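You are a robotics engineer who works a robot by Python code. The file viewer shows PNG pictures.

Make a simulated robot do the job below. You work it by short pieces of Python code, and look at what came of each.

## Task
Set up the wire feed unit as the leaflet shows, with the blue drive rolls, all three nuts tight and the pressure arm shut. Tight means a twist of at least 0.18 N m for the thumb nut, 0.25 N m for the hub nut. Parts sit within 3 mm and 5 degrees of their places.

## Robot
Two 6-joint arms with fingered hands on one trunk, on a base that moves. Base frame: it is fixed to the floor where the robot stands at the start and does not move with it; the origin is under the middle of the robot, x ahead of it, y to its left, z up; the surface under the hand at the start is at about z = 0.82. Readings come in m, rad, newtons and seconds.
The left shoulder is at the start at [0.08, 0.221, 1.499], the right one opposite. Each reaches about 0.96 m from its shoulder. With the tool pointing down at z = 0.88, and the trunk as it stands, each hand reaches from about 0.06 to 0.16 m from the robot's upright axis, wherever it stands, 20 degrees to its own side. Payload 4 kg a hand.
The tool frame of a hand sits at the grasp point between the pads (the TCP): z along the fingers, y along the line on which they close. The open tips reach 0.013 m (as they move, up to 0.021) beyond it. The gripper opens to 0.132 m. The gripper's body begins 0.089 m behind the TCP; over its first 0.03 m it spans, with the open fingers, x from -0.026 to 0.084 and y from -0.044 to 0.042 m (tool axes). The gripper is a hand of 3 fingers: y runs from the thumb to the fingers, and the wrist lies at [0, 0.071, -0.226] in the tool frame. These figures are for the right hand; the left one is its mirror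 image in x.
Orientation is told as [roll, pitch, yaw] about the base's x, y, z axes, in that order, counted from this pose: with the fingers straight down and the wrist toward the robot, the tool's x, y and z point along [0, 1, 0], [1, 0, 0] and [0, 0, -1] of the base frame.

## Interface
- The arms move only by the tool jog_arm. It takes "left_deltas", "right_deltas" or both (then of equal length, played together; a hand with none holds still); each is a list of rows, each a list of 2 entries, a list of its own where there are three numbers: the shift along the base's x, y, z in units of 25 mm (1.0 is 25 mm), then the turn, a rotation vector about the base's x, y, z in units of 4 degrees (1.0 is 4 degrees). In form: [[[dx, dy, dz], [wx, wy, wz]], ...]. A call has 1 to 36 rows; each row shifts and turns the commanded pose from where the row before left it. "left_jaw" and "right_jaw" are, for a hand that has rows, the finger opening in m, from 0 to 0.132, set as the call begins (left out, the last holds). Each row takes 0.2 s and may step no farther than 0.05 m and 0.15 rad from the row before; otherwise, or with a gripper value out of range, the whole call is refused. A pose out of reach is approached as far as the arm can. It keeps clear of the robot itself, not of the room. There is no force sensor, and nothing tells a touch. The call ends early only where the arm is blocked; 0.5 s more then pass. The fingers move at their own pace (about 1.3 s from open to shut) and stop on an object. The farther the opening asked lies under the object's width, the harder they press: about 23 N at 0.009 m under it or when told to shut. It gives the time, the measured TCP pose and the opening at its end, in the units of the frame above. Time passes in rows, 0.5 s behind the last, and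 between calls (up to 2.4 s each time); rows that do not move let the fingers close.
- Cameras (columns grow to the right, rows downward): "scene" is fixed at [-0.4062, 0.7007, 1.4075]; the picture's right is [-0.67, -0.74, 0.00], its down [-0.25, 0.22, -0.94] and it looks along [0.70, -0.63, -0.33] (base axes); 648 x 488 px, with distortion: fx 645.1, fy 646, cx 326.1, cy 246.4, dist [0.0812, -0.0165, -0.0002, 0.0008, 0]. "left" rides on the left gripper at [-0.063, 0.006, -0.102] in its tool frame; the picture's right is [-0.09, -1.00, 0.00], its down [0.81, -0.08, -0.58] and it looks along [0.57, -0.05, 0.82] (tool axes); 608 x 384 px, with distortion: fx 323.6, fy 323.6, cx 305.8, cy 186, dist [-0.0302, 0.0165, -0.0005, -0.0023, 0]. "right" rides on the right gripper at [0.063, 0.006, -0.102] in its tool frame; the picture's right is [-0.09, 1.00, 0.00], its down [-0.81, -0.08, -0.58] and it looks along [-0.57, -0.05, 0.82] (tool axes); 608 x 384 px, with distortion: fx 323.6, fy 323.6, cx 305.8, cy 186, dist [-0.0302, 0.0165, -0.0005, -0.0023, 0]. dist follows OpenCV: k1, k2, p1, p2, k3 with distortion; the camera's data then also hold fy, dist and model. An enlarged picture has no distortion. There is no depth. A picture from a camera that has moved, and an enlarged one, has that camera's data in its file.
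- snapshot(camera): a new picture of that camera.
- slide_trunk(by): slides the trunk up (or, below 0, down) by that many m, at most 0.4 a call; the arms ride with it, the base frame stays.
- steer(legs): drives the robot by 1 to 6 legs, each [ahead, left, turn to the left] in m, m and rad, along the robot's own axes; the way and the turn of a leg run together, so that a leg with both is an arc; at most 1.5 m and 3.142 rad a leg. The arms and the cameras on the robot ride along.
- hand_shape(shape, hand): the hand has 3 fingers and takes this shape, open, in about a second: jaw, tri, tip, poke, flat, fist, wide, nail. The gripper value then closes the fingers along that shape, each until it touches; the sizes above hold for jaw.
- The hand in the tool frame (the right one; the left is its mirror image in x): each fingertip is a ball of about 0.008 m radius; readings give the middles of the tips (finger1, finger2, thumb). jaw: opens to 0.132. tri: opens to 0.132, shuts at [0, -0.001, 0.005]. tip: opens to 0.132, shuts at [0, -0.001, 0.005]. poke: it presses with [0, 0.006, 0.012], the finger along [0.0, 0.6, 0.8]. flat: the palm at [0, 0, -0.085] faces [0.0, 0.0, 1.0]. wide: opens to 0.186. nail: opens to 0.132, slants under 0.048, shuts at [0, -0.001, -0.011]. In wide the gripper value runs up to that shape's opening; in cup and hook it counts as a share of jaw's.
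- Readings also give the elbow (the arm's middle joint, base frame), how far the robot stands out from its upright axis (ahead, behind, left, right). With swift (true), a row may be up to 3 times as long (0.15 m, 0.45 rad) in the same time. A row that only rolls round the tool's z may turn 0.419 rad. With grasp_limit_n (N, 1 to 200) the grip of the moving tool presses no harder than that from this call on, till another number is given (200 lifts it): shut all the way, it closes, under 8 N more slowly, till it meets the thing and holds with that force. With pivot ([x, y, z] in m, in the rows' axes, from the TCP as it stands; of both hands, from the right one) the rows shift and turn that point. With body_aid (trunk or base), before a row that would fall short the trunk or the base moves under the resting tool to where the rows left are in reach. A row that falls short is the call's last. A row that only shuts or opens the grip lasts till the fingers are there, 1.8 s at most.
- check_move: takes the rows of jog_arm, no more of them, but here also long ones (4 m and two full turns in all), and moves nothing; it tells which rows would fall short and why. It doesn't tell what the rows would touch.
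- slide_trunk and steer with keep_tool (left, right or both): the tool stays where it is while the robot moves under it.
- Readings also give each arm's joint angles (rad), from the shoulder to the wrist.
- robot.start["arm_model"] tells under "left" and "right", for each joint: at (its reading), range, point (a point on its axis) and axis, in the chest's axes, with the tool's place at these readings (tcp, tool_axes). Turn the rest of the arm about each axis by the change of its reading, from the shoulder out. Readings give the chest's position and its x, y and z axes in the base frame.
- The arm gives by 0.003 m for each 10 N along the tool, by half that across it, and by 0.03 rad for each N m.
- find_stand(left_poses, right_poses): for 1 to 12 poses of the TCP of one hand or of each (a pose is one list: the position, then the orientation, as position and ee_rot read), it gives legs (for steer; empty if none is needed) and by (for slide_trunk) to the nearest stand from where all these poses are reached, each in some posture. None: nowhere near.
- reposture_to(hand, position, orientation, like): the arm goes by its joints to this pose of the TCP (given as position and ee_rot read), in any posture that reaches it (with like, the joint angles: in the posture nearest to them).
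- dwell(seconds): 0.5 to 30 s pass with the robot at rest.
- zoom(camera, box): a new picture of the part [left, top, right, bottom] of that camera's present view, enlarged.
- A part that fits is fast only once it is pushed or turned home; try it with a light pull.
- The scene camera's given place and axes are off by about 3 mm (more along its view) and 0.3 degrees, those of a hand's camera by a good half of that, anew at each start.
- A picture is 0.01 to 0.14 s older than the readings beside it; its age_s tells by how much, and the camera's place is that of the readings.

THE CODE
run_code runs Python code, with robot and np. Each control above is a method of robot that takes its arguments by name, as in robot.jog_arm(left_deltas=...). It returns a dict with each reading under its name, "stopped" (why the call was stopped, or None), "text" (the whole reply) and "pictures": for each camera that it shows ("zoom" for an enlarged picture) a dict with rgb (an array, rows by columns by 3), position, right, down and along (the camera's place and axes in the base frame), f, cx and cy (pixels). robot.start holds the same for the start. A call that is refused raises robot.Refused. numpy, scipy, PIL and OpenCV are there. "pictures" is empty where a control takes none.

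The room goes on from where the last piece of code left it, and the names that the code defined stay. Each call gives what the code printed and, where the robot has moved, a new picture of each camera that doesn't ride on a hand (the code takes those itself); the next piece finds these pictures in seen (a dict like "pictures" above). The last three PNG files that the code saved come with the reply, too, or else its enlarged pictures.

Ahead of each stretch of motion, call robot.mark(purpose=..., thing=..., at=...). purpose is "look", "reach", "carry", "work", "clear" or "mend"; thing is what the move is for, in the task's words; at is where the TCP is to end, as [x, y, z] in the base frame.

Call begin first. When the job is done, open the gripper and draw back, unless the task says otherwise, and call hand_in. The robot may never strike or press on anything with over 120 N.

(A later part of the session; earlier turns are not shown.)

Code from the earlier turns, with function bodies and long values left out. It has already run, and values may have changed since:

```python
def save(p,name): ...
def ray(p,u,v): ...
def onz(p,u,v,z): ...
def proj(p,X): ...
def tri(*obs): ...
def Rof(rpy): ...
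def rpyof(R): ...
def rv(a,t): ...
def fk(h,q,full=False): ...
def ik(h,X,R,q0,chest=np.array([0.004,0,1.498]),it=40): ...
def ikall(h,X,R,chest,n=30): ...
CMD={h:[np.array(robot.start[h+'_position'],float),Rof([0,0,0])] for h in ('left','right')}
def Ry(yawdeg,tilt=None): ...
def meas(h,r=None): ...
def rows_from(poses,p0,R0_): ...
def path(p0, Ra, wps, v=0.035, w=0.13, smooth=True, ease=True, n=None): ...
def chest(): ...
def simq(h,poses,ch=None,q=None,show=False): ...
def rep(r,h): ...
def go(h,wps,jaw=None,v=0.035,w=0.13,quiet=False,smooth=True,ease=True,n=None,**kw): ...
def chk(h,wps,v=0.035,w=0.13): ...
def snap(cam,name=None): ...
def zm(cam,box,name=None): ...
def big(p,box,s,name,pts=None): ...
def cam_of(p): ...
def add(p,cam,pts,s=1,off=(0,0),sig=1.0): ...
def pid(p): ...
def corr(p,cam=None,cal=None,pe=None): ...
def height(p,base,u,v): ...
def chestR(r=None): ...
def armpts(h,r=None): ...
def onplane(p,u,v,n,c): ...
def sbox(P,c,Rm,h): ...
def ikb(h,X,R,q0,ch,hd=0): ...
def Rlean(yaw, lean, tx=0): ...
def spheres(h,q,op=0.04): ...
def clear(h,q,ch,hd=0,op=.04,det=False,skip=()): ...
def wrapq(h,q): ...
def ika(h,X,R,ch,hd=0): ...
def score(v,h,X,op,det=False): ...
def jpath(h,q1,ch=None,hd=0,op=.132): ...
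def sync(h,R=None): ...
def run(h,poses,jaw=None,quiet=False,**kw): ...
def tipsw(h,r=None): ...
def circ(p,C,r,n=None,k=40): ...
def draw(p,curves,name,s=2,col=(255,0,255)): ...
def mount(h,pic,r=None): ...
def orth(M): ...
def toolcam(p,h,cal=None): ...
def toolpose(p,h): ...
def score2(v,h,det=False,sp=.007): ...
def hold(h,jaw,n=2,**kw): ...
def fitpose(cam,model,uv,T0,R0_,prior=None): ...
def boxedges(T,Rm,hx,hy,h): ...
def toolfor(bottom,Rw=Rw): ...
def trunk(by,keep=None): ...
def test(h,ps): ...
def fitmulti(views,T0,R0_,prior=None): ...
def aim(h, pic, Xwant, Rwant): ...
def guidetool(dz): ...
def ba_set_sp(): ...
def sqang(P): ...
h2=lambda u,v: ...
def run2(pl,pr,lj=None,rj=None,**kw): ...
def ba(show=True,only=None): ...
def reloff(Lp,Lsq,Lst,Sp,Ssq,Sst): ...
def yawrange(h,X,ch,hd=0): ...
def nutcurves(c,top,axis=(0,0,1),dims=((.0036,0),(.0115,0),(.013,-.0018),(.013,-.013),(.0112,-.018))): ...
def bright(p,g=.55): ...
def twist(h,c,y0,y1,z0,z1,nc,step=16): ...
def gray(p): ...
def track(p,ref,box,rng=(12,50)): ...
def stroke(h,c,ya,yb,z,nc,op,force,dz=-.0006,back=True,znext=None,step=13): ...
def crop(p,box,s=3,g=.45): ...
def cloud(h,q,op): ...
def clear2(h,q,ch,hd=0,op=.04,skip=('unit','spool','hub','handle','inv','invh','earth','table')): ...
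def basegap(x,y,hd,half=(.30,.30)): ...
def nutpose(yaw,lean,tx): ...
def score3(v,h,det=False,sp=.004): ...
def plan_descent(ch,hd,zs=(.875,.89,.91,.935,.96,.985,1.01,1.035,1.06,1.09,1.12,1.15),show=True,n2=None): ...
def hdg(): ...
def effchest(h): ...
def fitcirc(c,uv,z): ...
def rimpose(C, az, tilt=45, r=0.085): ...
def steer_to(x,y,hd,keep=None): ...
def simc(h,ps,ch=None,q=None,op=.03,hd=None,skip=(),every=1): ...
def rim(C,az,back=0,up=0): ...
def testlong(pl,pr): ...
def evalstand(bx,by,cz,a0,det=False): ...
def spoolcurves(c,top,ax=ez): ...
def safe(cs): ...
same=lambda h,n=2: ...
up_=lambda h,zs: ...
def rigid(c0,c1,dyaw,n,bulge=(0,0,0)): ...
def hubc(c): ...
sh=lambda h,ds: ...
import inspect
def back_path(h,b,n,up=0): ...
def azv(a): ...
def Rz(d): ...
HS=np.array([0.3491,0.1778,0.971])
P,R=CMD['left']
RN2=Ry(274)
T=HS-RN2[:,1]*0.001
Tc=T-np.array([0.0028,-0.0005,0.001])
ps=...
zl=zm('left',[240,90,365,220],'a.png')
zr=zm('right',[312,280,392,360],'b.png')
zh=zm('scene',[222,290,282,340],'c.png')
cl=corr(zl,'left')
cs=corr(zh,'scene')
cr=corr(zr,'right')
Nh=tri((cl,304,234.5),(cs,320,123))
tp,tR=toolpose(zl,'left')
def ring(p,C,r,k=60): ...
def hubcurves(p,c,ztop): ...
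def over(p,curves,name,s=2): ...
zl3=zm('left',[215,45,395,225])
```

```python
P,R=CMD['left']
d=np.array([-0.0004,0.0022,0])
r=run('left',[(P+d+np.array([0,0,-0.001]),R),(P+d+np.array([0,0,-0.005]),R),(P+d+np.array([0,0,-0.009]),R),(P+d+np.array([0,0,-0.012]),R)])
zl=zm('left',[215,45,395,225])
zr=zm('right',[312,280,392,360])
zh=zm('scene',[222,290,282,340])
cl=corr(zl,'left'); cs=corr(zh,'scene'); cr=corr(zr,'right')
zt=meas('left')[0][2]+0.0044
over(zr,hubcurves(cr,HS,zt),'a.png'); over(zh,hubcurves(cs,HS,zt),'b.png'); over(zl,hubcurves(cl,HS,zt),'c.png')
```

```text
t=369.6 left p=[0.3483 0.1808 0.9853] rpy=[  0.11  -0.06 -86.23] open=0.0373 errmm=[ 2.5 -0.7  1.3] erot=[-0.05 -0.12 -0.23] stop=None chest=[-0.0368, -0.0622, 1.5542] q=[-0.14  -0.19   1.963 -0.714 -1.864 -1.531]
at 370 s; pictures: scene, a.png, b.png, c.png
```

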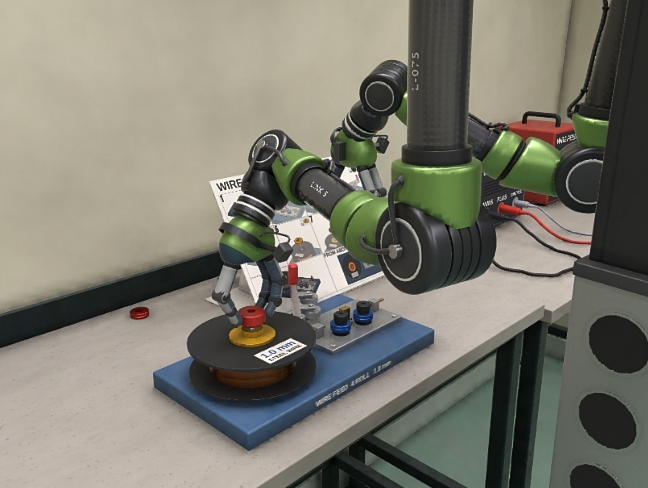

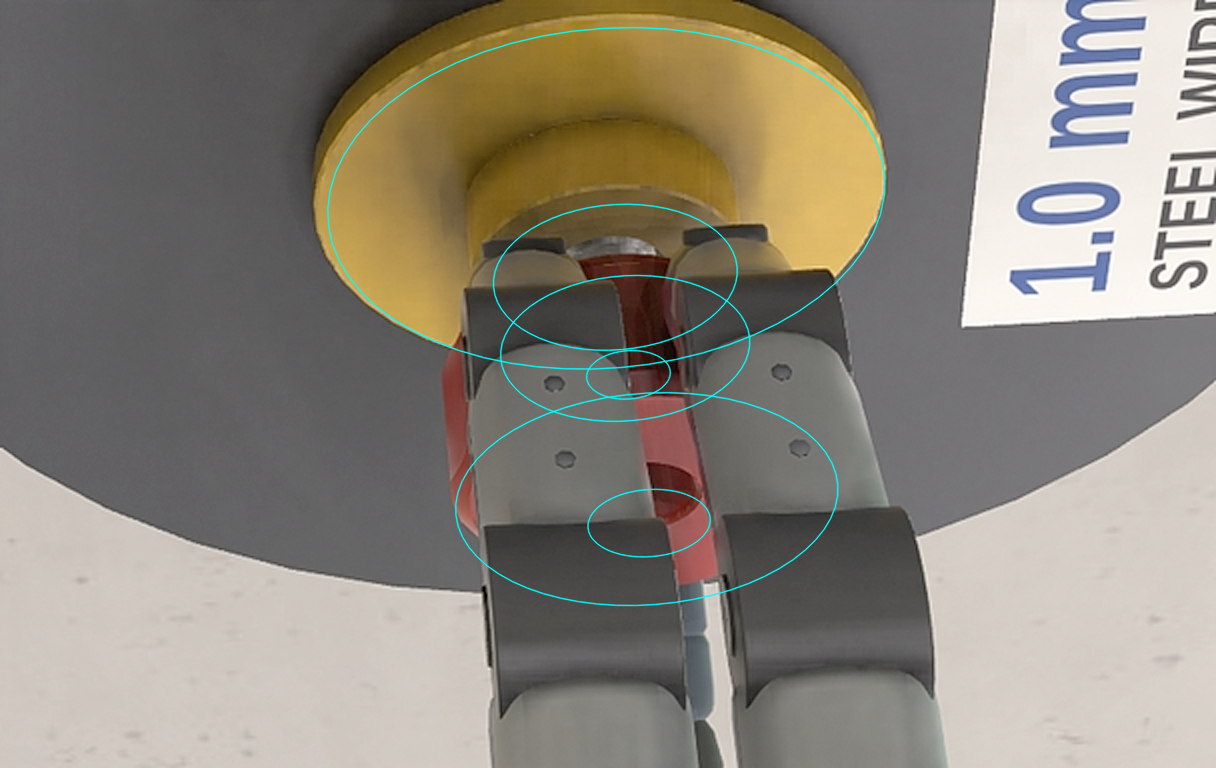

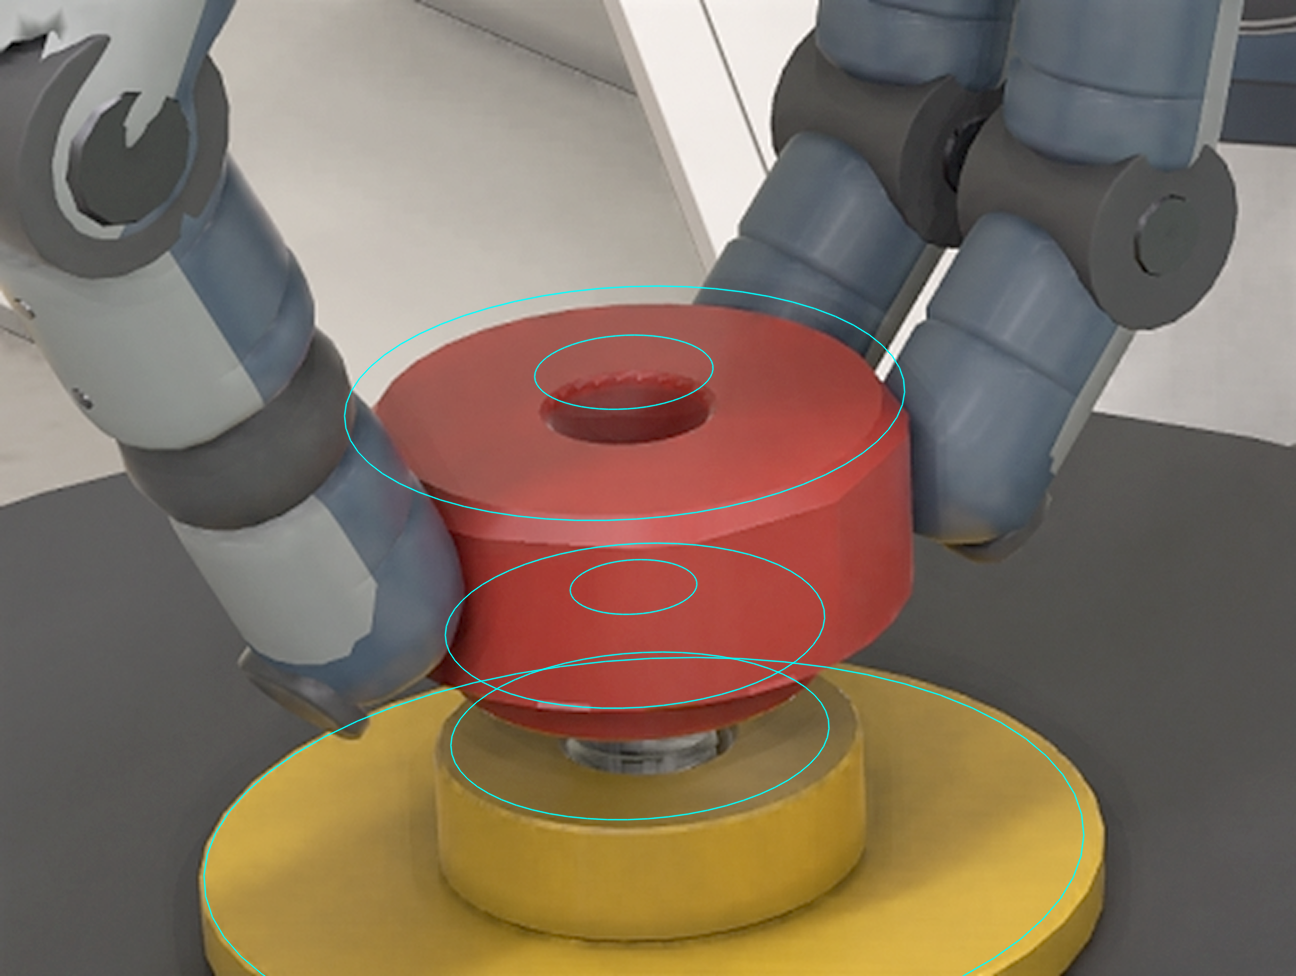

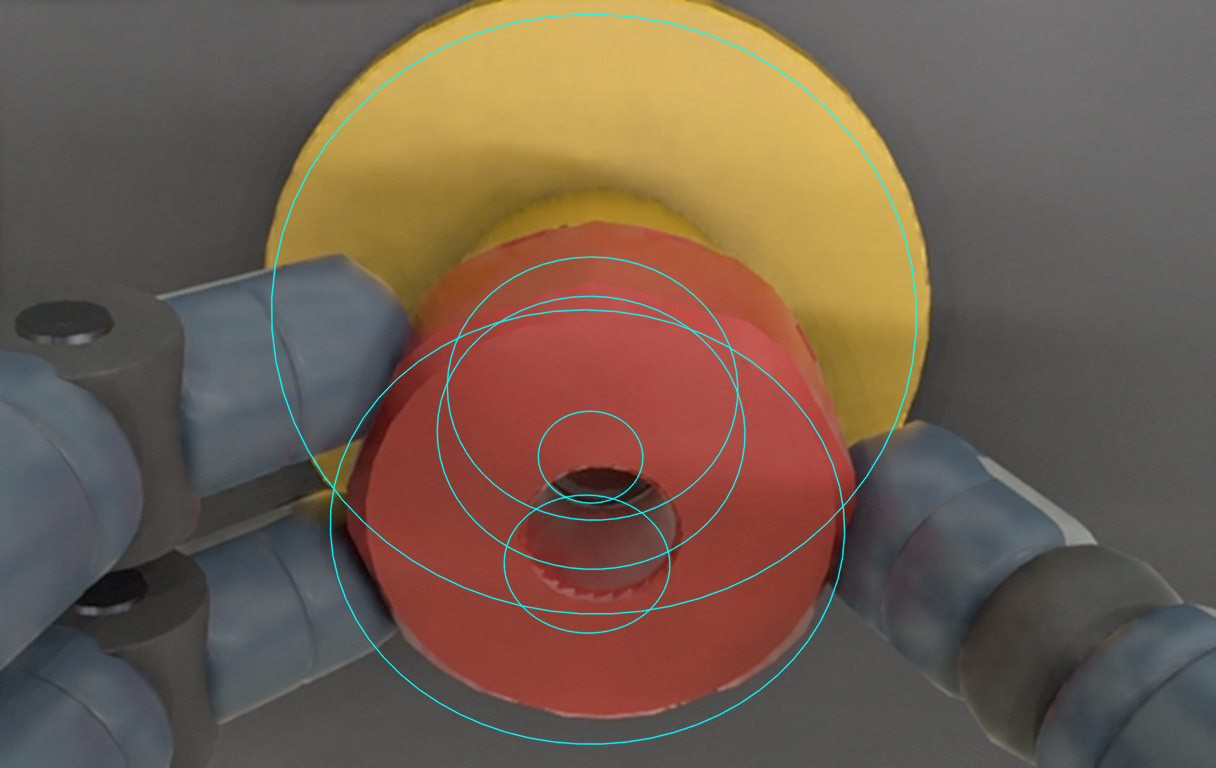

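```python
def tw(c,y0,y1,z0,z1,nc,step=13):
    n=int(np.ceil(abs(y1-y0)/step)); out=[]
    for i in range(1,n+1):
        t=i/n; R=Ry(y0+(y1-y0)*t)
        p=np.array([c[0],c[1],0])-R@np.array([nc[0],nc[1],0]); p[2]=z0+(z1-z0)*t
        out.append((p,R))
    return out
ref0=zm('scene',[228,300,276,345])
P,R=CMD['left']
nc=np.array([-0.0005,0.0012])
cc=P+R@np.r_[nc,0]; print(cc)
robot.mark(purpose='work',thing='red hub nut',at=[float(HS[0]),float(HS[1]),0.983])
ps=tw(cc,274,197,P[2]-0.001,P[2]-0.0025,nc,step=11)
r=run('left',ps)
zh=zm('scene',[222,290,282,340])
zl=zm('left',[215,45,395,225])
cs=corr(zh,'scene')
over(zh,hubcurves(cs,HS,0.987),'b.png'); save(zl,'c.png')
```

```text
[0.3454 0.1803 0.984 ]
t=371.6 left p=[0.3492 0.1788 0.9838] rpy=[  -0.06    0.06 -163.01] open=0.0375 errmm=[ 2.5 -1.3  2.3] erot=[ 0.07 -0.04 -0.01] stop=None chest=[-0.0371, -0.0613, 1.5563] q=[ 0.019 -0.394  2.122 -0.216 -1.059 -2.806]
at 372 s; pictures: scene, b.png, c.png
```

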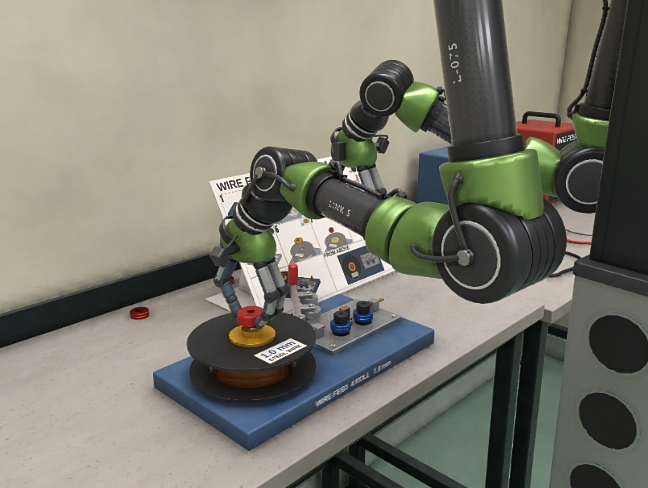

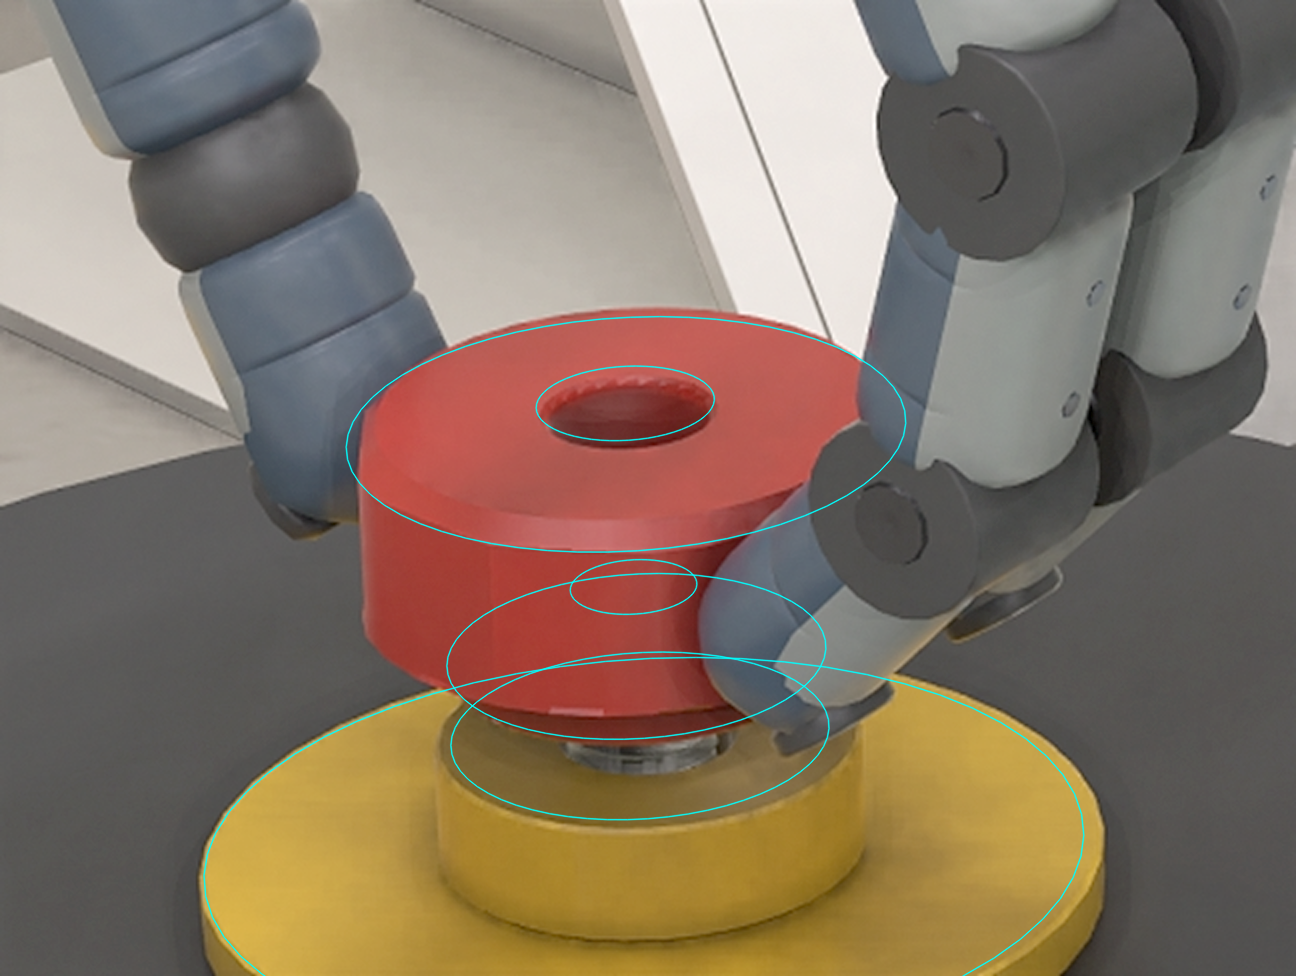

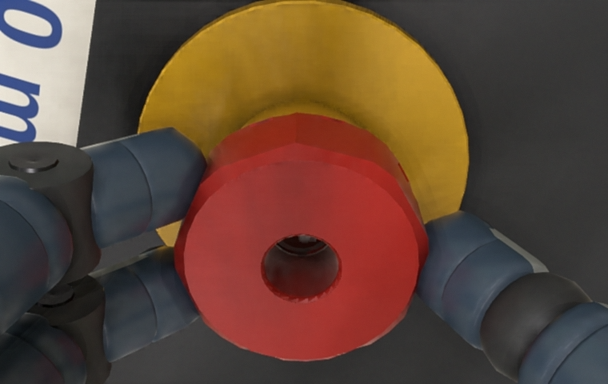

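```python
P,R=CMD['left']
pl1=[(P,R),(P+np.array([0,0,0.002]),R),(P+np.array([0.002,0,0.014]),R),(P+np.array([0.006,0.002,0.034]),Ry(199))]
LP=np.array([0.45,0.42,1.10])
pl=pl1+path(pl1[-1][0],pl1[-1][1],[(np.array([0.375,0.23,1.05]),Ry(210)),(LP,Ry(238))],v=0.04)
simc('left',pl,op=0.056,every=3)
PR_,RR_=CMD['right']
eR=np.array([0.0015,-0.002,0.0])
RG=Ry(226)
ncR=np.array([0,0.0012])
G=HS-RG@np.r_[ncR,0]-eR; G[2]=1.012
prm=path(PR_,RR_,[(np.array([0.37,0.09,1.06]),Ry(210)),(G+np.array([0,-0.004,0.016]),Ry(225)),(G,RG)],v=0.034)
print(len(pl),len(prm))
simc('right',prm,op=0.056,every=2)
k=6
pr=[(PR_,RR_)]*k+prm
n=max(len(pl),len(pr)); pl2=pl+[pl[-1]]*(n-len(pl)); pr2=pr+[pr[-1]]*(n-len(pr))
testlong(pl2,pr2)
```

```text
[0.347 0.18  0.982] [ 0.02 -0.4   2.12 -0.21 -1.06 -2.81] m 0.19 e 0.0 [(0.0271, 'hub', 'tip'), (0.0315, 'spool', 'tip')]
[0.353 0.182 1.016] [ 0.02 -0.37  2.2  -0.23 -1.17 -2.8 ] m 0.2 e 0.0 [(0.044, 'hub', 'tip'), (0.0655, 'spool', 'tip')]
[0.388 0.263 1.059] [ 0.24 -0.19  2.19 -0.25 -1.34 -2.78] m 0.22 e 0.0 [(0.0943, 'hub', 'tip'), (0.1088, 'spool', 'tip')]
[0.43  0.369 1.087] [ 0.45  0.05  2.02 -0.29 -1.43 -2.75] m 0.25 e 0.0 [(0.1489, 'spool', 'tip'), (0.1695, 'unit', 'tip')]
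[0.45 0.42 1.1 ] [ 0.52  0.18  1.91 -0.32 -1.46 -2.7 ] m 0.3 e 0.0 [(0.185, 'spool', 'tip'), (0.1996, 'unit', 'tip')]
12 10
[ 0.397 -0.072  1.078] [-0.63 -0.01  2.07 -0.3  -1.43 -2.71] m 0.29 e 0.0 [(0.144, 'handle', 'tip'), (0.1551, 'unit', 'tip')]
[ 0.386 -0.009  1.071] [-0.76  0.05  1.98 -0.29 -1.39 -2.73] m 0.27 e 0.0 [(0.148, 'unit', 'tip'), (0.1516, 'handle', 'tip')]
[0.376 0.055 1.064] [-0.86  0.12  1.86 -0.26 -1.34 -2.76] m 0.24 e 0.0 [(0.1161, 'spool', 'tip'), (0.1409, 'unit', 'tip')]
[0.363 0.117 1.05 ] [-0.95  0.21  1.72 -0.22 -1.26 -2.82] m 0.19 e 0.0 [(0.0892, 'hub', 'tip'), (0.1001, 'spool', 'tip')]
[0.349 0.174 1.025] [-1.02  0.29  1.53 -0.15 -1.14 -2.91] m 0.09 e 0.0 [(0.0533, 'hub', 'tip'), (0.0746, 'spool', 'tip')]
[0.348 0.181 1.012] [-1.03  0.3   1.48 -0.15 -1.09 -2.91] m 0.09 e 0.0 [(0.0435, 'hub', 'tip'), (0.062, 'spool', 'tip')]
every row is in reach
at 372 s; pictures: scene
```

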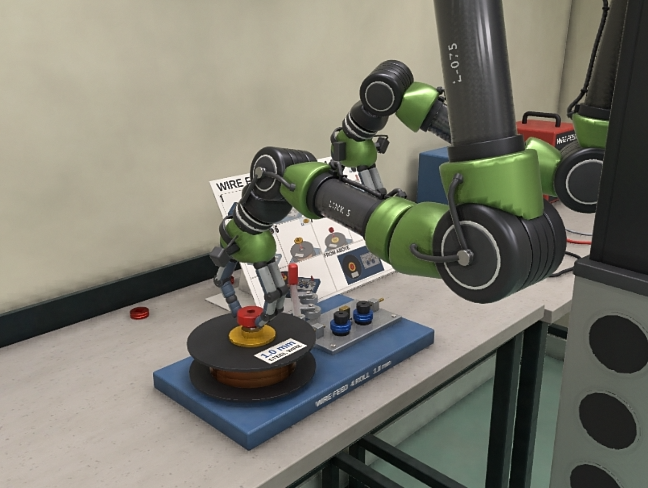

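```python
robot.mark(purpose='clear',thing='red hub nut',at=[float(v) for v in pl1[-1][0]])
r=run('left',pl2[:4],jaw=0.056)
robot.mark(purpose='reach',thing='red hub nut',at=[float(HS[0]),float(HS[1]),0.981])
r=run2(pl2[4:],pr2[4:],None,0.056)
zr=zm('right',[215,20,395,200])
zh=zm('scene',[222,285,282,340])
cs=corr(zh,'scene'); cr=corr(zr,'right')
over(zh,hubcurves(cs,HS,0.9865),'b.png'); over(zr,hubcurves(cr,HS,0.9865),'c.png')
```

```text
t=373.8 left p=[0.3551 0.1822 1.015 ] rpy=[  -0.06    0.   -160.89] open=0.0554 errmm=[ 2.4  0.1 -0.5] erot=[0.05 0.02 0.11] stop=None chest=[-0.0365, -0.0612, 1.5551] q=[ 0.024 -0.368  2.197 -0.225 -1.168 -2.798]
t=376.8 left p=[0.4534 0.419  1.1007] rpy=[   0.17    0.11 -122.15] open=0.0554 errmm=[ 3.4 -1.   0.7] erot=[ 0.01 -0.21 -0.15] stop=None chest=[-0.0358, -0.0607, 1.556] q=[ 0.515  0.175  1.913 -0.319 -1.456 -2.697]
t=376.8 right p=[0.3505 0.1782 1.0111] rpy=[   0.06   -0.29 -133.9 ] open=0.0556 errmm=[ 2.1 -2.5 -0.9] erot=[-0.25  0.16  0.1 ] stop=None chest=[-0.0358, -0.0607, 1.556] q=[-1.021  0.293  1.48  -0.145 -1.093 -2.922]
at 377 s; pictures: scene, b.png, c.png
```

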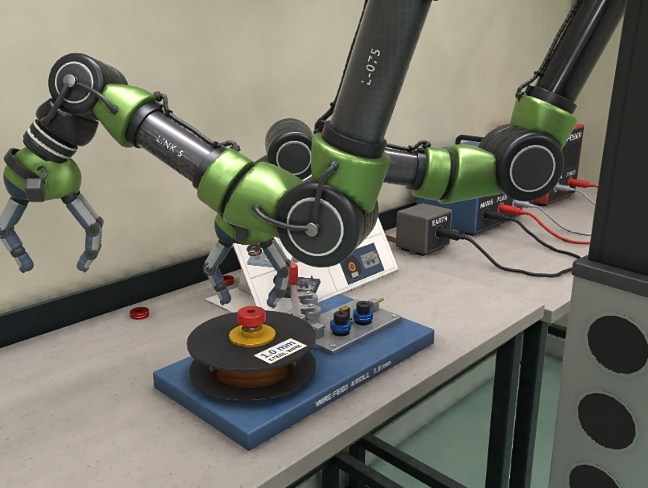

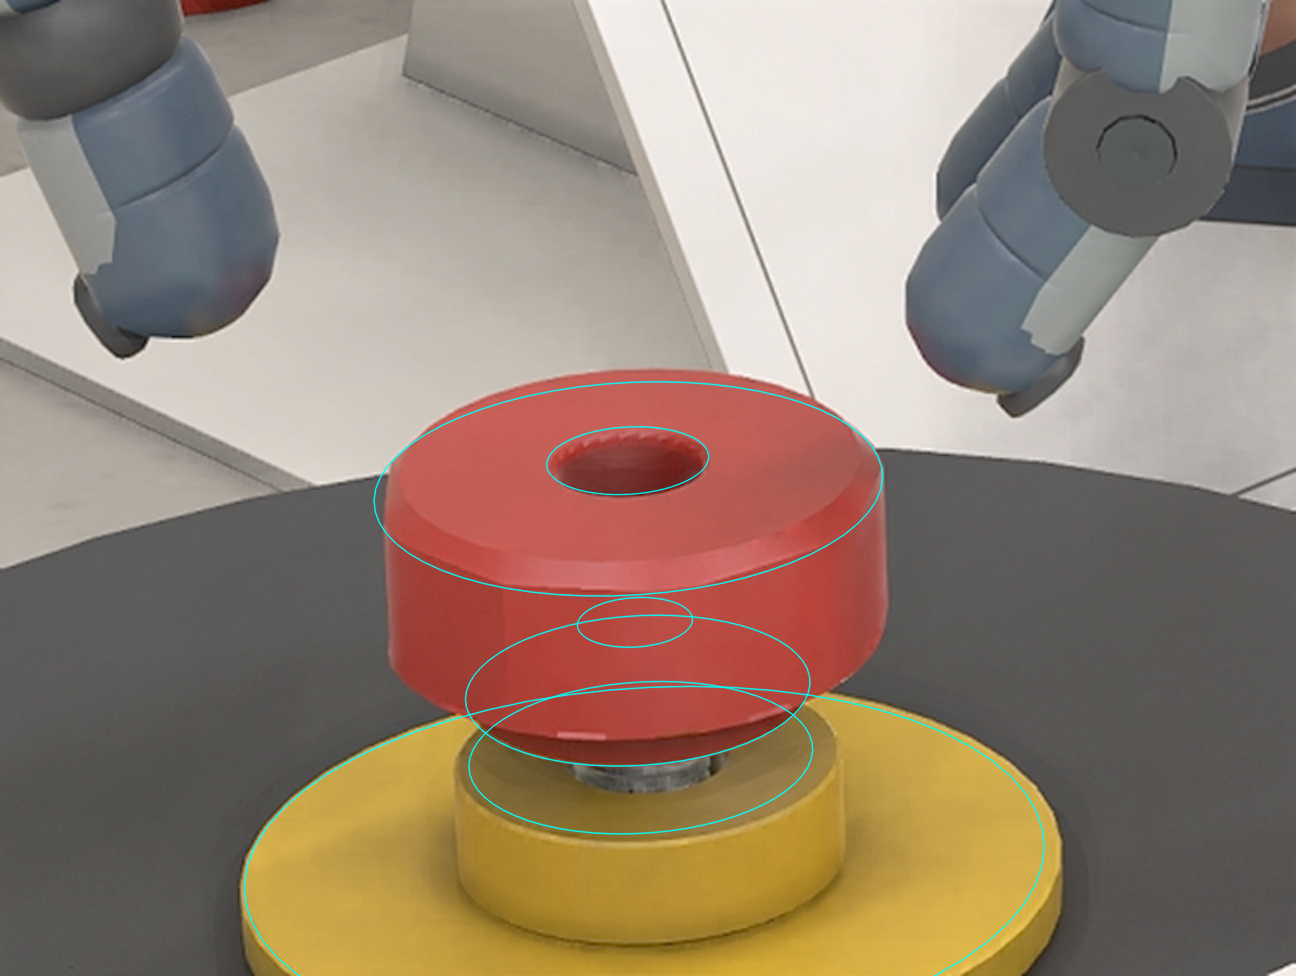

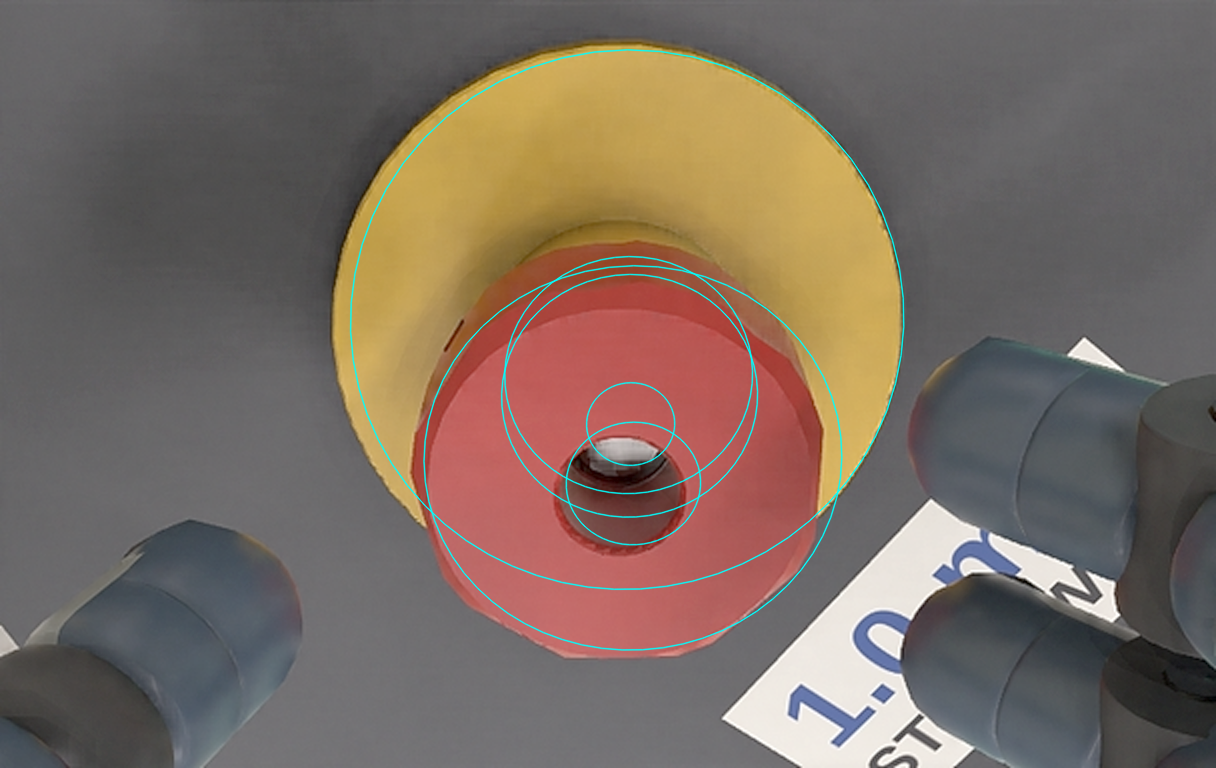

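```python
Nr=onz(cr,309.8,247.8,0.9865); print(Nr, toolpose(zr,'right')[0], meas('right')[0], CMD['right'][0])
P,R=CMD['right']
e=0.5*(toolpose(zr,'right')[0]+meas('right')[0])-P; print(e)
cR=(Nr-e)[:2]; print(cR)
def down(c,y,z,nc):
    R=Ry(y); p=np.r_[c,0]-R@np.r_[nc,0]; p[2]=z; return (p,R)
for z in (0.984,0.982,0.980,0.978,0.976,0.974,0.972):
    d=down(cR,226,z,ncR)
    ps=[d]+tw(cR,226,-112,z,z-0.0016,ncR,step=13)
    rows=rows_from(*CMD['right'],ps) if rows_from.__code__.co_argcount==3 else None
    print(z,robot.check_move(right_deltas=rows)['text'][:200])
```

```text
[0.3493 0.1797 0.9865] [0.3507 0.18   1.0122] [0.3505 0.1782 1.0111] [0.3484 0.1807 1.012 ]
[ 0.0022 -0.0016 -0.0004]
[0.3471 0.1812]
Traceback (most recent call last):
  File "code154", line 10, in <module>
    rows=rows_from(*CMD['right'],ps) if rows_from.__code__.co_argcount==3 else None
         ~~~~~~~~~^^^^^^^^^^^^^^^^^^
  File "code7", line 13, in rows_from
    for P,Q in poses:
        ^^^
TypeError: cannot unpack non-iterable numpy.float64 object
at 377 s; pictures: none, as the robot has not moved
```

```python
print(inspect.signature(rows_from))
for z in (0.984,0.982,0.980,0.978,0.976,0.974,0.972):
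    d=down(cR,226,z,ncR)
    ps=[d]+tw(cR,226,-112,z,z-0.0016,ncR,step=13)
    print(z,end=' '); test('right',ps)
```

```text
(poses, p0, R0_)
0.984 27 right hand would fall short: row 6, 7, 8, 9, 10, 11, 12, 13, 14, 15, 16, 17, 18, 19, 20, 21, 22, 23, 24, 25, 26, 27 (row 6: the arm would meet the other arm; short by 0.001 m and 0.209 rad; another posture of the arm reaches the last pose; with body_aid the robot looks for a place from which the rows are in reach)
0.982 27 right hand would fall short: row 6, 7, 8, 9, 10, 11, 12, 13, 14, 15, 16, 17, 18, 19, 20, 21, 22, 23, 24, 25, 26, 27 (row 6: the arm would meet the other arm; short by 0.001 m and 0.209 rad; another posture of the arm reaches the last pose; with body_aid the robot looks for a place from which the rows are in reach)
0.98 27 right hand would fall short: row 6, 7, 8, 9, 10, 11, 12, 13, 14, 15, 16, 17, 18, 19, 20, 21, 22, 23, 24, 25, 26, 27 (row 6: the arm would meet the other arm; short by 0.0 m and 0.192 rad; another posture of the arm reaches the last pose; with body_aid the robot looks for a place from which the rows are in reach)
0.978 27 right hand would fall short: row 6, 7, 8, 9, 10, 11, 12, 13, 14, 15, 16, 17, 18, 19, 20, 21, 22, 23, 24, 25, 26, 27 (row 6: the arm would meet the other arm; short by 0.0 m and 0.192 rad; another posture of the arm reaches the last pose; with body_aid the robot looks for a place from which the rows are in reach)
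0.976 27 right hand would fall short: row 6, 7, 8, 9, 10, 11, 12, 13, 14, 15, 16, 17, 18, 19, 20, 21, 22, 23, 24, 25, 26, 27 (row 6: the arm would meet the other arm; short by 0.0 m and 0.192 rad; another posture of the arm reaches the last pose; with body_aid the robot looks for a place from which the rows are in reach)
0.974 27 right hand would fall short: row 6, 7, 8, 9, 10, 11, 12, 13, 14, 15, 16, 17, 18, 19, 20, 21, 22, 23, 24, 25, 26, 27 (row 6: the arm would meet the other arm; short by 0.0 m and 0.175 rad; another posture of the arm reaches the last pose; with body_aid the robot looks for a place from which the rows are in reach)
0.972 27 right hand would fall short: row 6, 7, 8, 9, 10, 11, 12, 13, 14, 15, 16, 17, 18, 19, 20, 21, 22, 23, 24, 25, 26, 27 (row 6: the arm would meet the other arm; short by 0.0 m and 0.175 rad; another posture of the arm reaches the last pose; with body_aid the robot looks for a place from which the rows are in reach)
at 377 s; pictures: scene
```

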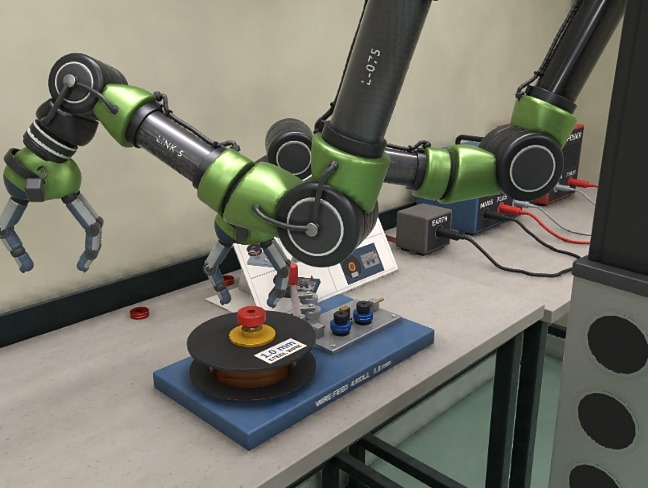

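```python
PL,RL=CMD['left']
for LP,yl in (((0.44,0.55,1.16),250),((0.42,0.60,1.17),258),((0.38,0.64,1.17),265)):
    plm=path(PL,RL,[(np.array(LP),Ry(yl))],v=0.04)
    n=len(plm)
    P,R=CMD['right']
    d=down(cR,226,0.981,ncR)
    prd=path(P,R,[d],n=n)
    ps=tw(cR,226,-112,0.981,0.9794,ncR,step=13)
    print(LP,n,ika('left',np.array(LP),Ry(yl),np.array(chest()),hdg()))
    testlong(plm+[plm[-1]]*len(ps),prd+ps)
```

```text
(0.44, 0.55, 1.16) 5 (array([ 0.7333,  0.4183,  0.    ,  1.731 , -0.317 , -1.5252, -2.7255]), 0)
every row is in reach
(0.42, 0.6, 1.17) 6 (array([ 0.8153,  0.4895,  0.    ,  1.6462, -0.3507, -1.5279, -2.6753]), 0)
every row is in reach
(0.38, 0.64, 1.17) 8 (array([ 0.9094,  0.5091,  0.    ,  1.6131, -0.367 , -1.5233, -2.6482]), 0)
every row is in reach
at 377 s; pictures: scene
```

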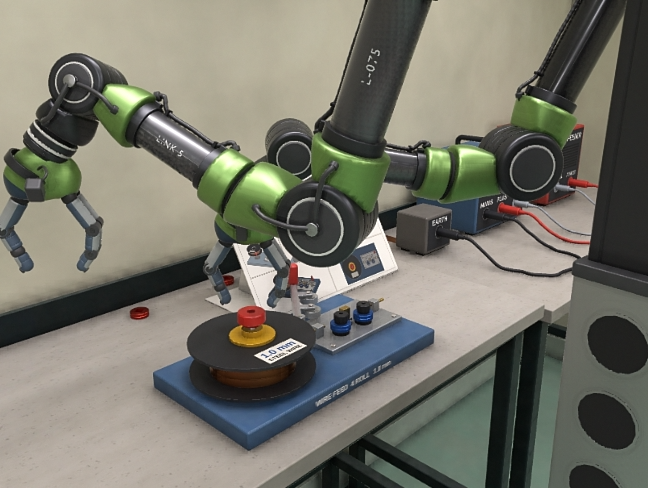

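```python
plm=path(PL,RL,[(np.array((0.42,0.60,1.17)),Ry(258))],v=0.04)
n=len(plm)
P,R=CMD['right']
d=down(cR,226,0.981,ncR)
prd=path(P,R,[d],n=n)
robot.mark(purpose='reach',thing='red hub nut',at=[0.350,0.180,0.981])
r=run2(plm,prd)
BOXZ=[222,290,282,340]
zr=zm('right',[200,60,410,230],'a.png')
zh=zm('scene',BOXZ,'b.png')
```

```text
t=378.6 left p=[0.4219 0.5985 1.1711] rpy=[   0.11   -0.23 -102.33] open=0.0554 errmm=[ 1.9 -1.5  1.1] erot=[-0.25 -0.06 -0.33] stop=None chest=[-0.0359, -0.0586, 1.5545] q=[ 0.82   0.49   1.667 -0.342 -1.541 -2.686]
t=378.6 right p=[0.3499 0.18   0.9808] rpy=[   0.17   -0.06 -133.96] open=0.0556 errmm=[ 2.  -2.1 -0.2] erot=[-0.16 -0.08  0.04] stop=None chest=[-0.0359, -0.0586, 1.5545] q=[-1.023  0.288  1.395 -0.157 -1.002 -2.902]
at 379 s; pictures: scene, a.png, b.png
```

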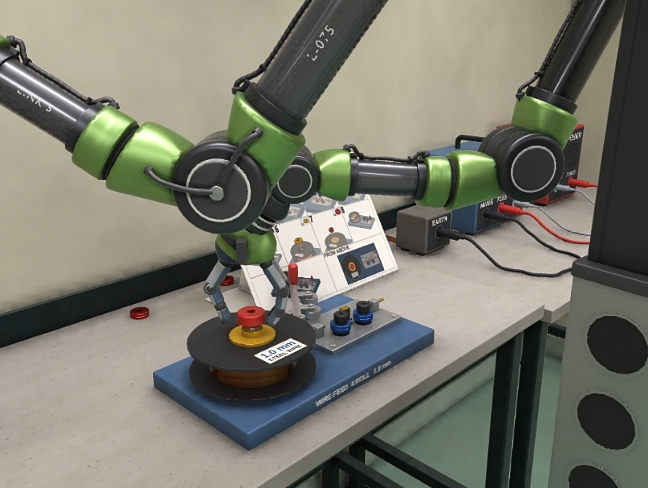

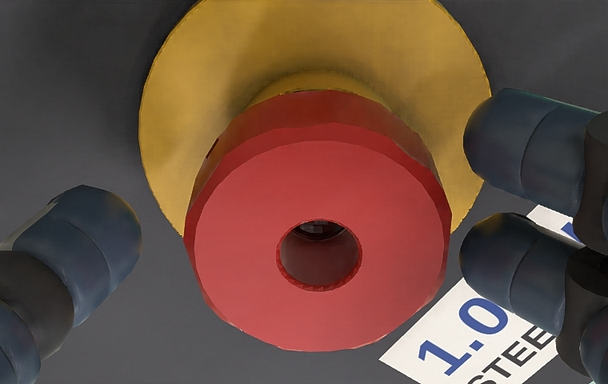

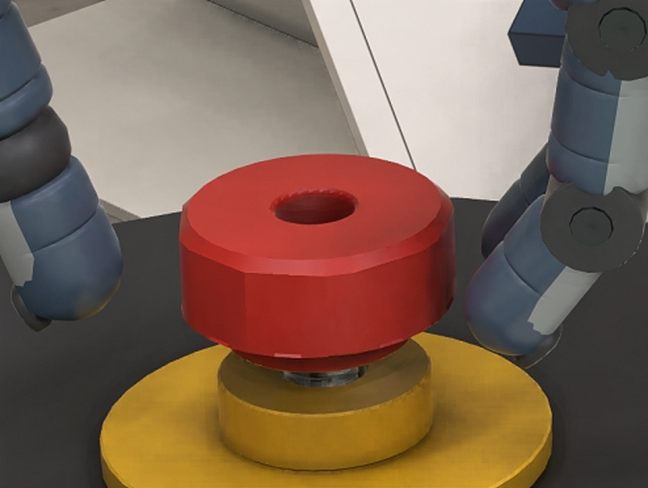

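```python
cr=corr(zr,'right'); tp,tR=toolpose(zr,'right')
Nr=onz(cr,319,255,0.9865); nt=tR.T@(Nr-tp); print(Nr,tp,nt)
P,R=CMD['right']
cR2=(P+R@np.array([nt[0],nt[1],0]))[:2]; print(cR,cR2)
```

```text
[0.3505 0.1787 0.9865] [0.3516 0.181  0.9792] [ 0.0009  0.0025 -0.0073]
[0.3471 0.1812] [0.3468 0.1797]
at 379 s; pictures: none, as the robot has not moved
```

```python
cR=np.array([0.3464,0.1802])
YA,YB=226,-112
def nuttop(p):
    # height of the nut's top from the hole in the scene zoom
    im=p['rgb'].astype(float); return im
def turn(z,force,ya=YA,yb=YB,dz=None,step=13,wait=2):
    if dz is None: dz=-0.00175*(ya-yb)/360
    d=down(cR,ya,z,ncR)
    ps=[d]*wait+tw(cR,ya,yb,z,z+dz,ncR,step=step)
    return run('right',ps,jaw=0.022,grasp_limit_n=force)
def back(z,ya=YA,yb=YB,step=16,op=0.054):
    P,R=CMD['right']
    ps=[(P,R)]*2+tw(cR,yb,ya,P[2],z,ncR,step=step)
    return run('right',ps,jaw=op)
refN=zm('scene',BOXZ)
robot.mark(purpose='work',thing='red hub nut',at=[0.350,0.180,0.979])
r=turn(0.9805,14)
print(r['right_fingertips'])
zr=zm('right',[200,60,410,230],'a.png')
zh=zm('scene',BOXZ,'b.png')
print(track(zh,refN,(270,185,362,230)))
```

```text
t=384.8 right p=[0.3492 0.1801 0.9778] rpy=[  -0.17   -0.4  -112.13] open=0.0367 errmm=[ 2.4 -1.2 -1.1] erot=[-0.31  0.31 -0.13] stop=None chest=[-0.0362, -0.0587, 1.5546] q=[-0.969  0.29   1.388  0.178 -1.004  2.866]
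[[0.0121, 0.0258, 0.0055], [-0.0115, 0.0258, 0.0044], [-0.0005, -0.0258, 0.0044]]
(np.int64(0), 9.3, 0.99)
at 385 s; pictures: scene, a.png, b.png
```

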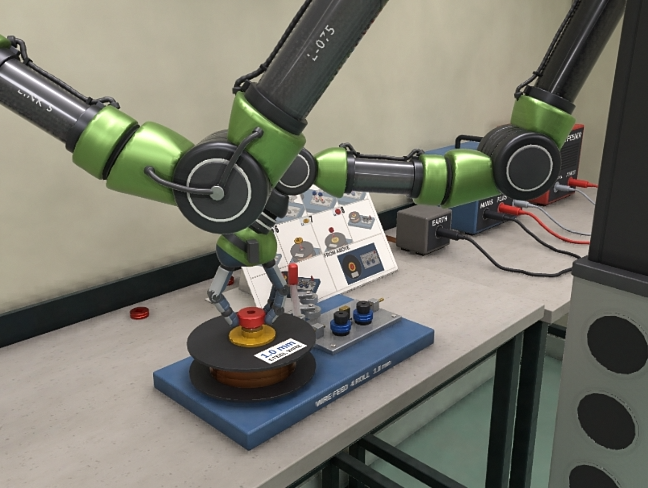

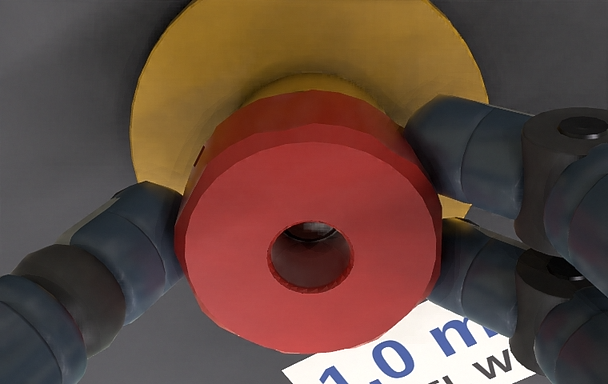

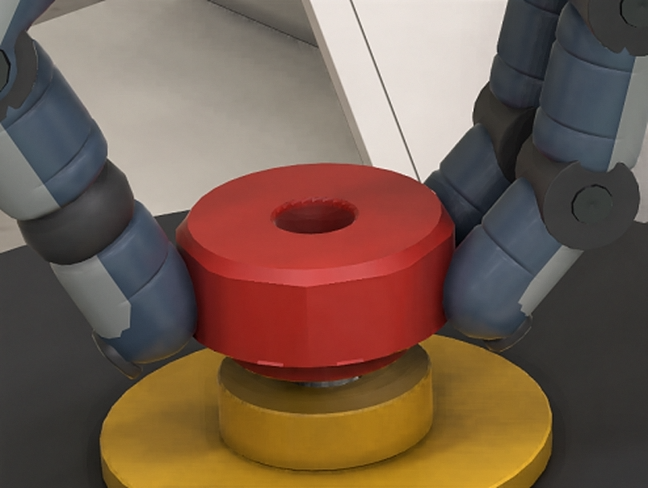

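```python
for z in (0.980,0.979):
    r=back(z)
    r=turn(z,14)
    zh=zm('scene',BOXZ,'b.png')
    t=track(zh,refN,(270,185,362,230)); print(t, r['right_fingertips'])
zr=zm('right',[200,60,410,230],'a.png')
```

```text
t=391.1 right p=[0.3486 0.1804 0.9793] rpy=[   0.4    -0.11 -134.01] open=0.0537 errmm=[ 1.4 -0.7 -0.7] erot=[-0.36 -0.21 -0.01] stop=None chest=[-0.0358, -0.0585, 1.5546] q=[-1.026  0.286  1.398 -0.166 -1.004 -2.896]
t=398.0 right p=[0.3471 0.1797 0.9778] rpy=[  -0.06    0.06 -112.19] open=0.0377 errmm=[ 0.3 -1.6 -0.6] erot=[ 0.07  0.03 -0.19] stop=None chest=[-0.0372, -0.0593, 1.5546] q=[-0.969  0.286  1.389  0.178 -0.997  2.866]
(np.int64(0), 18.7, 0.99) [[0.0125, 0.026, 0.0054], [-0.0118, 0.0253, 0.0053], [-0.0001, -0.0253, 0.0031]]
t=404.3 right p=[0.349  0.1801 0.9777] rpy=[   0.29   -0.11 -134.07] open=0.0541 errmm=[ 1.8 -1.  -1.3] erot=[-0.28 -0.13 -0.07] stop=None chest=[-0.0362, -0.0588, 1.5543] q=[-1.026  0.288  1.389 -0.164 -0.995 -2.896]
t=411.1 right p=[0.3467 0.1798 0.9741] rpy=[   0.      0.   -112.01] open=0.0363 errmm=[-0.1 -1.5 -3.3] erot=[ 0.    0.   -0.01] stop=None chest=[-0.0357, -0.0589, 1.5545] q=[-0.969  0.286  1.384  0.178 -0.99   2.862]
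(np.int64(1), 28.2, 0.98) [[0.0114, 0.0245, 0.0053], [-0.012, 0.0246, 0.0048], [0.0002, -0.0266, 0.0041]]
at 411 s; pictures: scene, b.png, a.png
```

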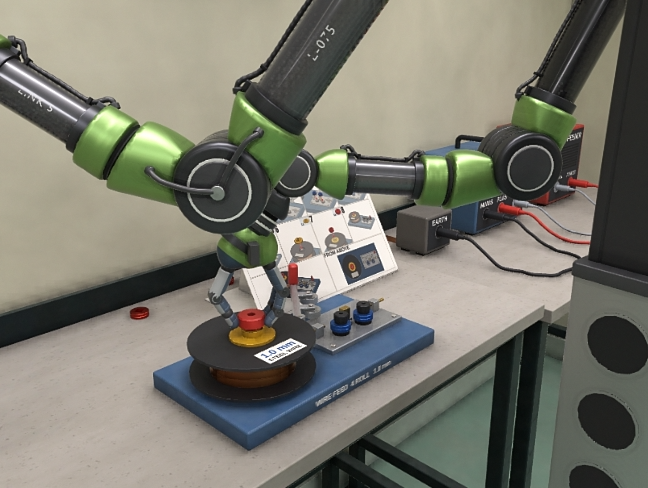

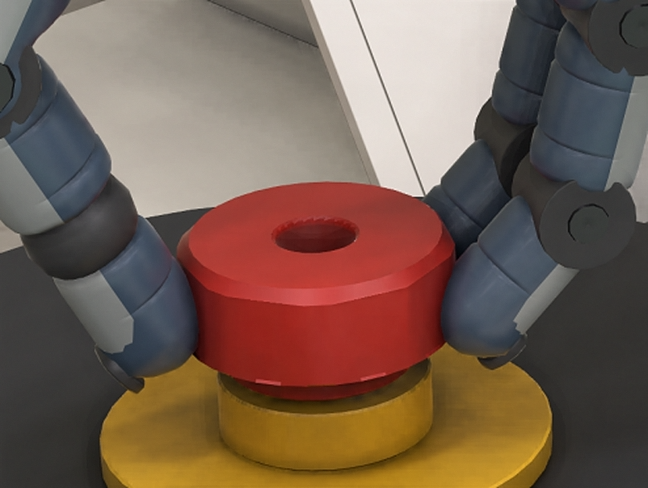

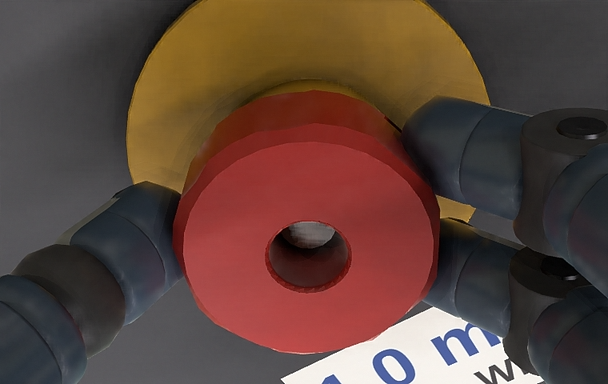

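```python
refL=zm('scene',[235,325,320,375])
r=back(0.978)
r=turn(0.978,18)
zh=zm('scene',BOXZ,'b.png')
t=track(zh,refN,(270,185,362,230)); print(t, r['right_fingertips'])
zr=zm('right',[200,60,410,230],'a.png')
```

```text
t=417.4 right p=[0.3483 0.1798 0.9742] rpy=[   0.17    0.   -134.36] open=0.0534 errmm=[ 1.1 -1.3 -3.8] erot=[-0.12 -0.12 -0.36] stop=None chest=[-0.0348, -0.0587, 1.5537] q=[-1.026  0.288  1.382 -0.166 -0.99  -2.889]
t=424.2 right p=[0.3485 0.1811 0.9723] rpy=[  -0.17    0.23 -112.41] open=0.0371 errmm=[ 1.7 -0.2 -4.1] erot=[ 0.28  0.07 -0.41] stop=None chest=[-0.0371, -0.058, 1.554] q=[-0.969  0.283  1.379  0.178 -0.979  2.868]
(np.int64(1), 37.7, 0.98) [[0.0119, 0.0242, 0.0049], [-0.012, 0.0252, 0.0055], [0.0005, -0.026, 0.0026]]
at 424 s; pictures: scene, b.png, a.png
```

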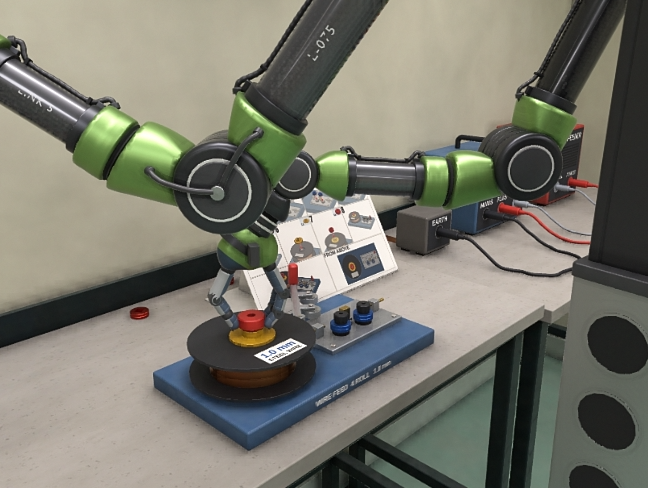

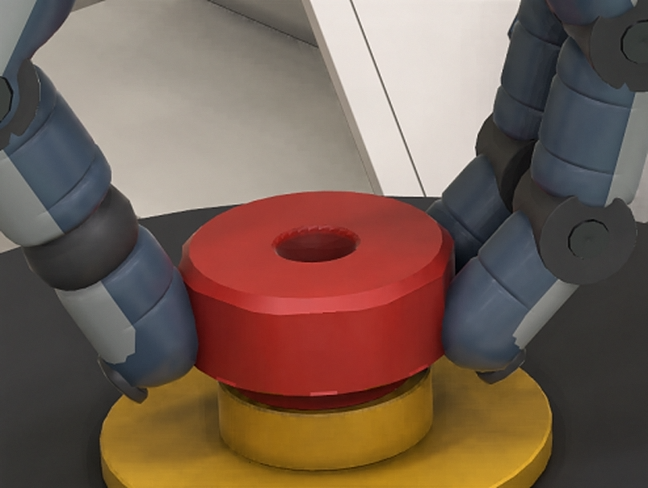

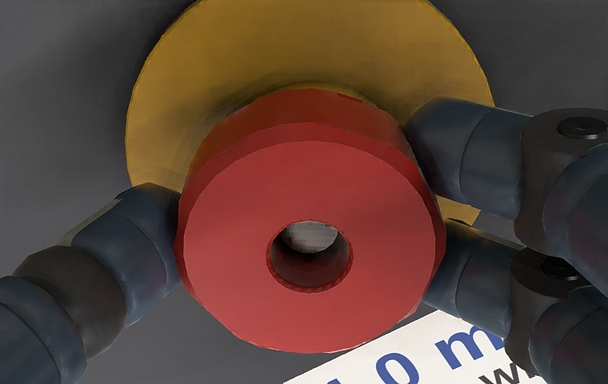

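```python
r=back(0.980,ya=20)
zr0=zm('right',[200,60,410,230],'a.png')
zh=zm('scene',BOXZ,'b.png')
```

```text
t=428.0 right p=[0.3455 0.1793 0.9751] rpy=[ 0.    0.29 19.82] open=0.0543 errmm=[ 0.2 -0.5 -4.9] erot=[-0.1   0.27 -0.18] stop=None chest=[-0.0359, -0.0573, 1.5542] q=[-0.93   0.75   0.625  0.386 -1.962  0.607]
at 428 s; pictures: scene, a.png, b.png
```

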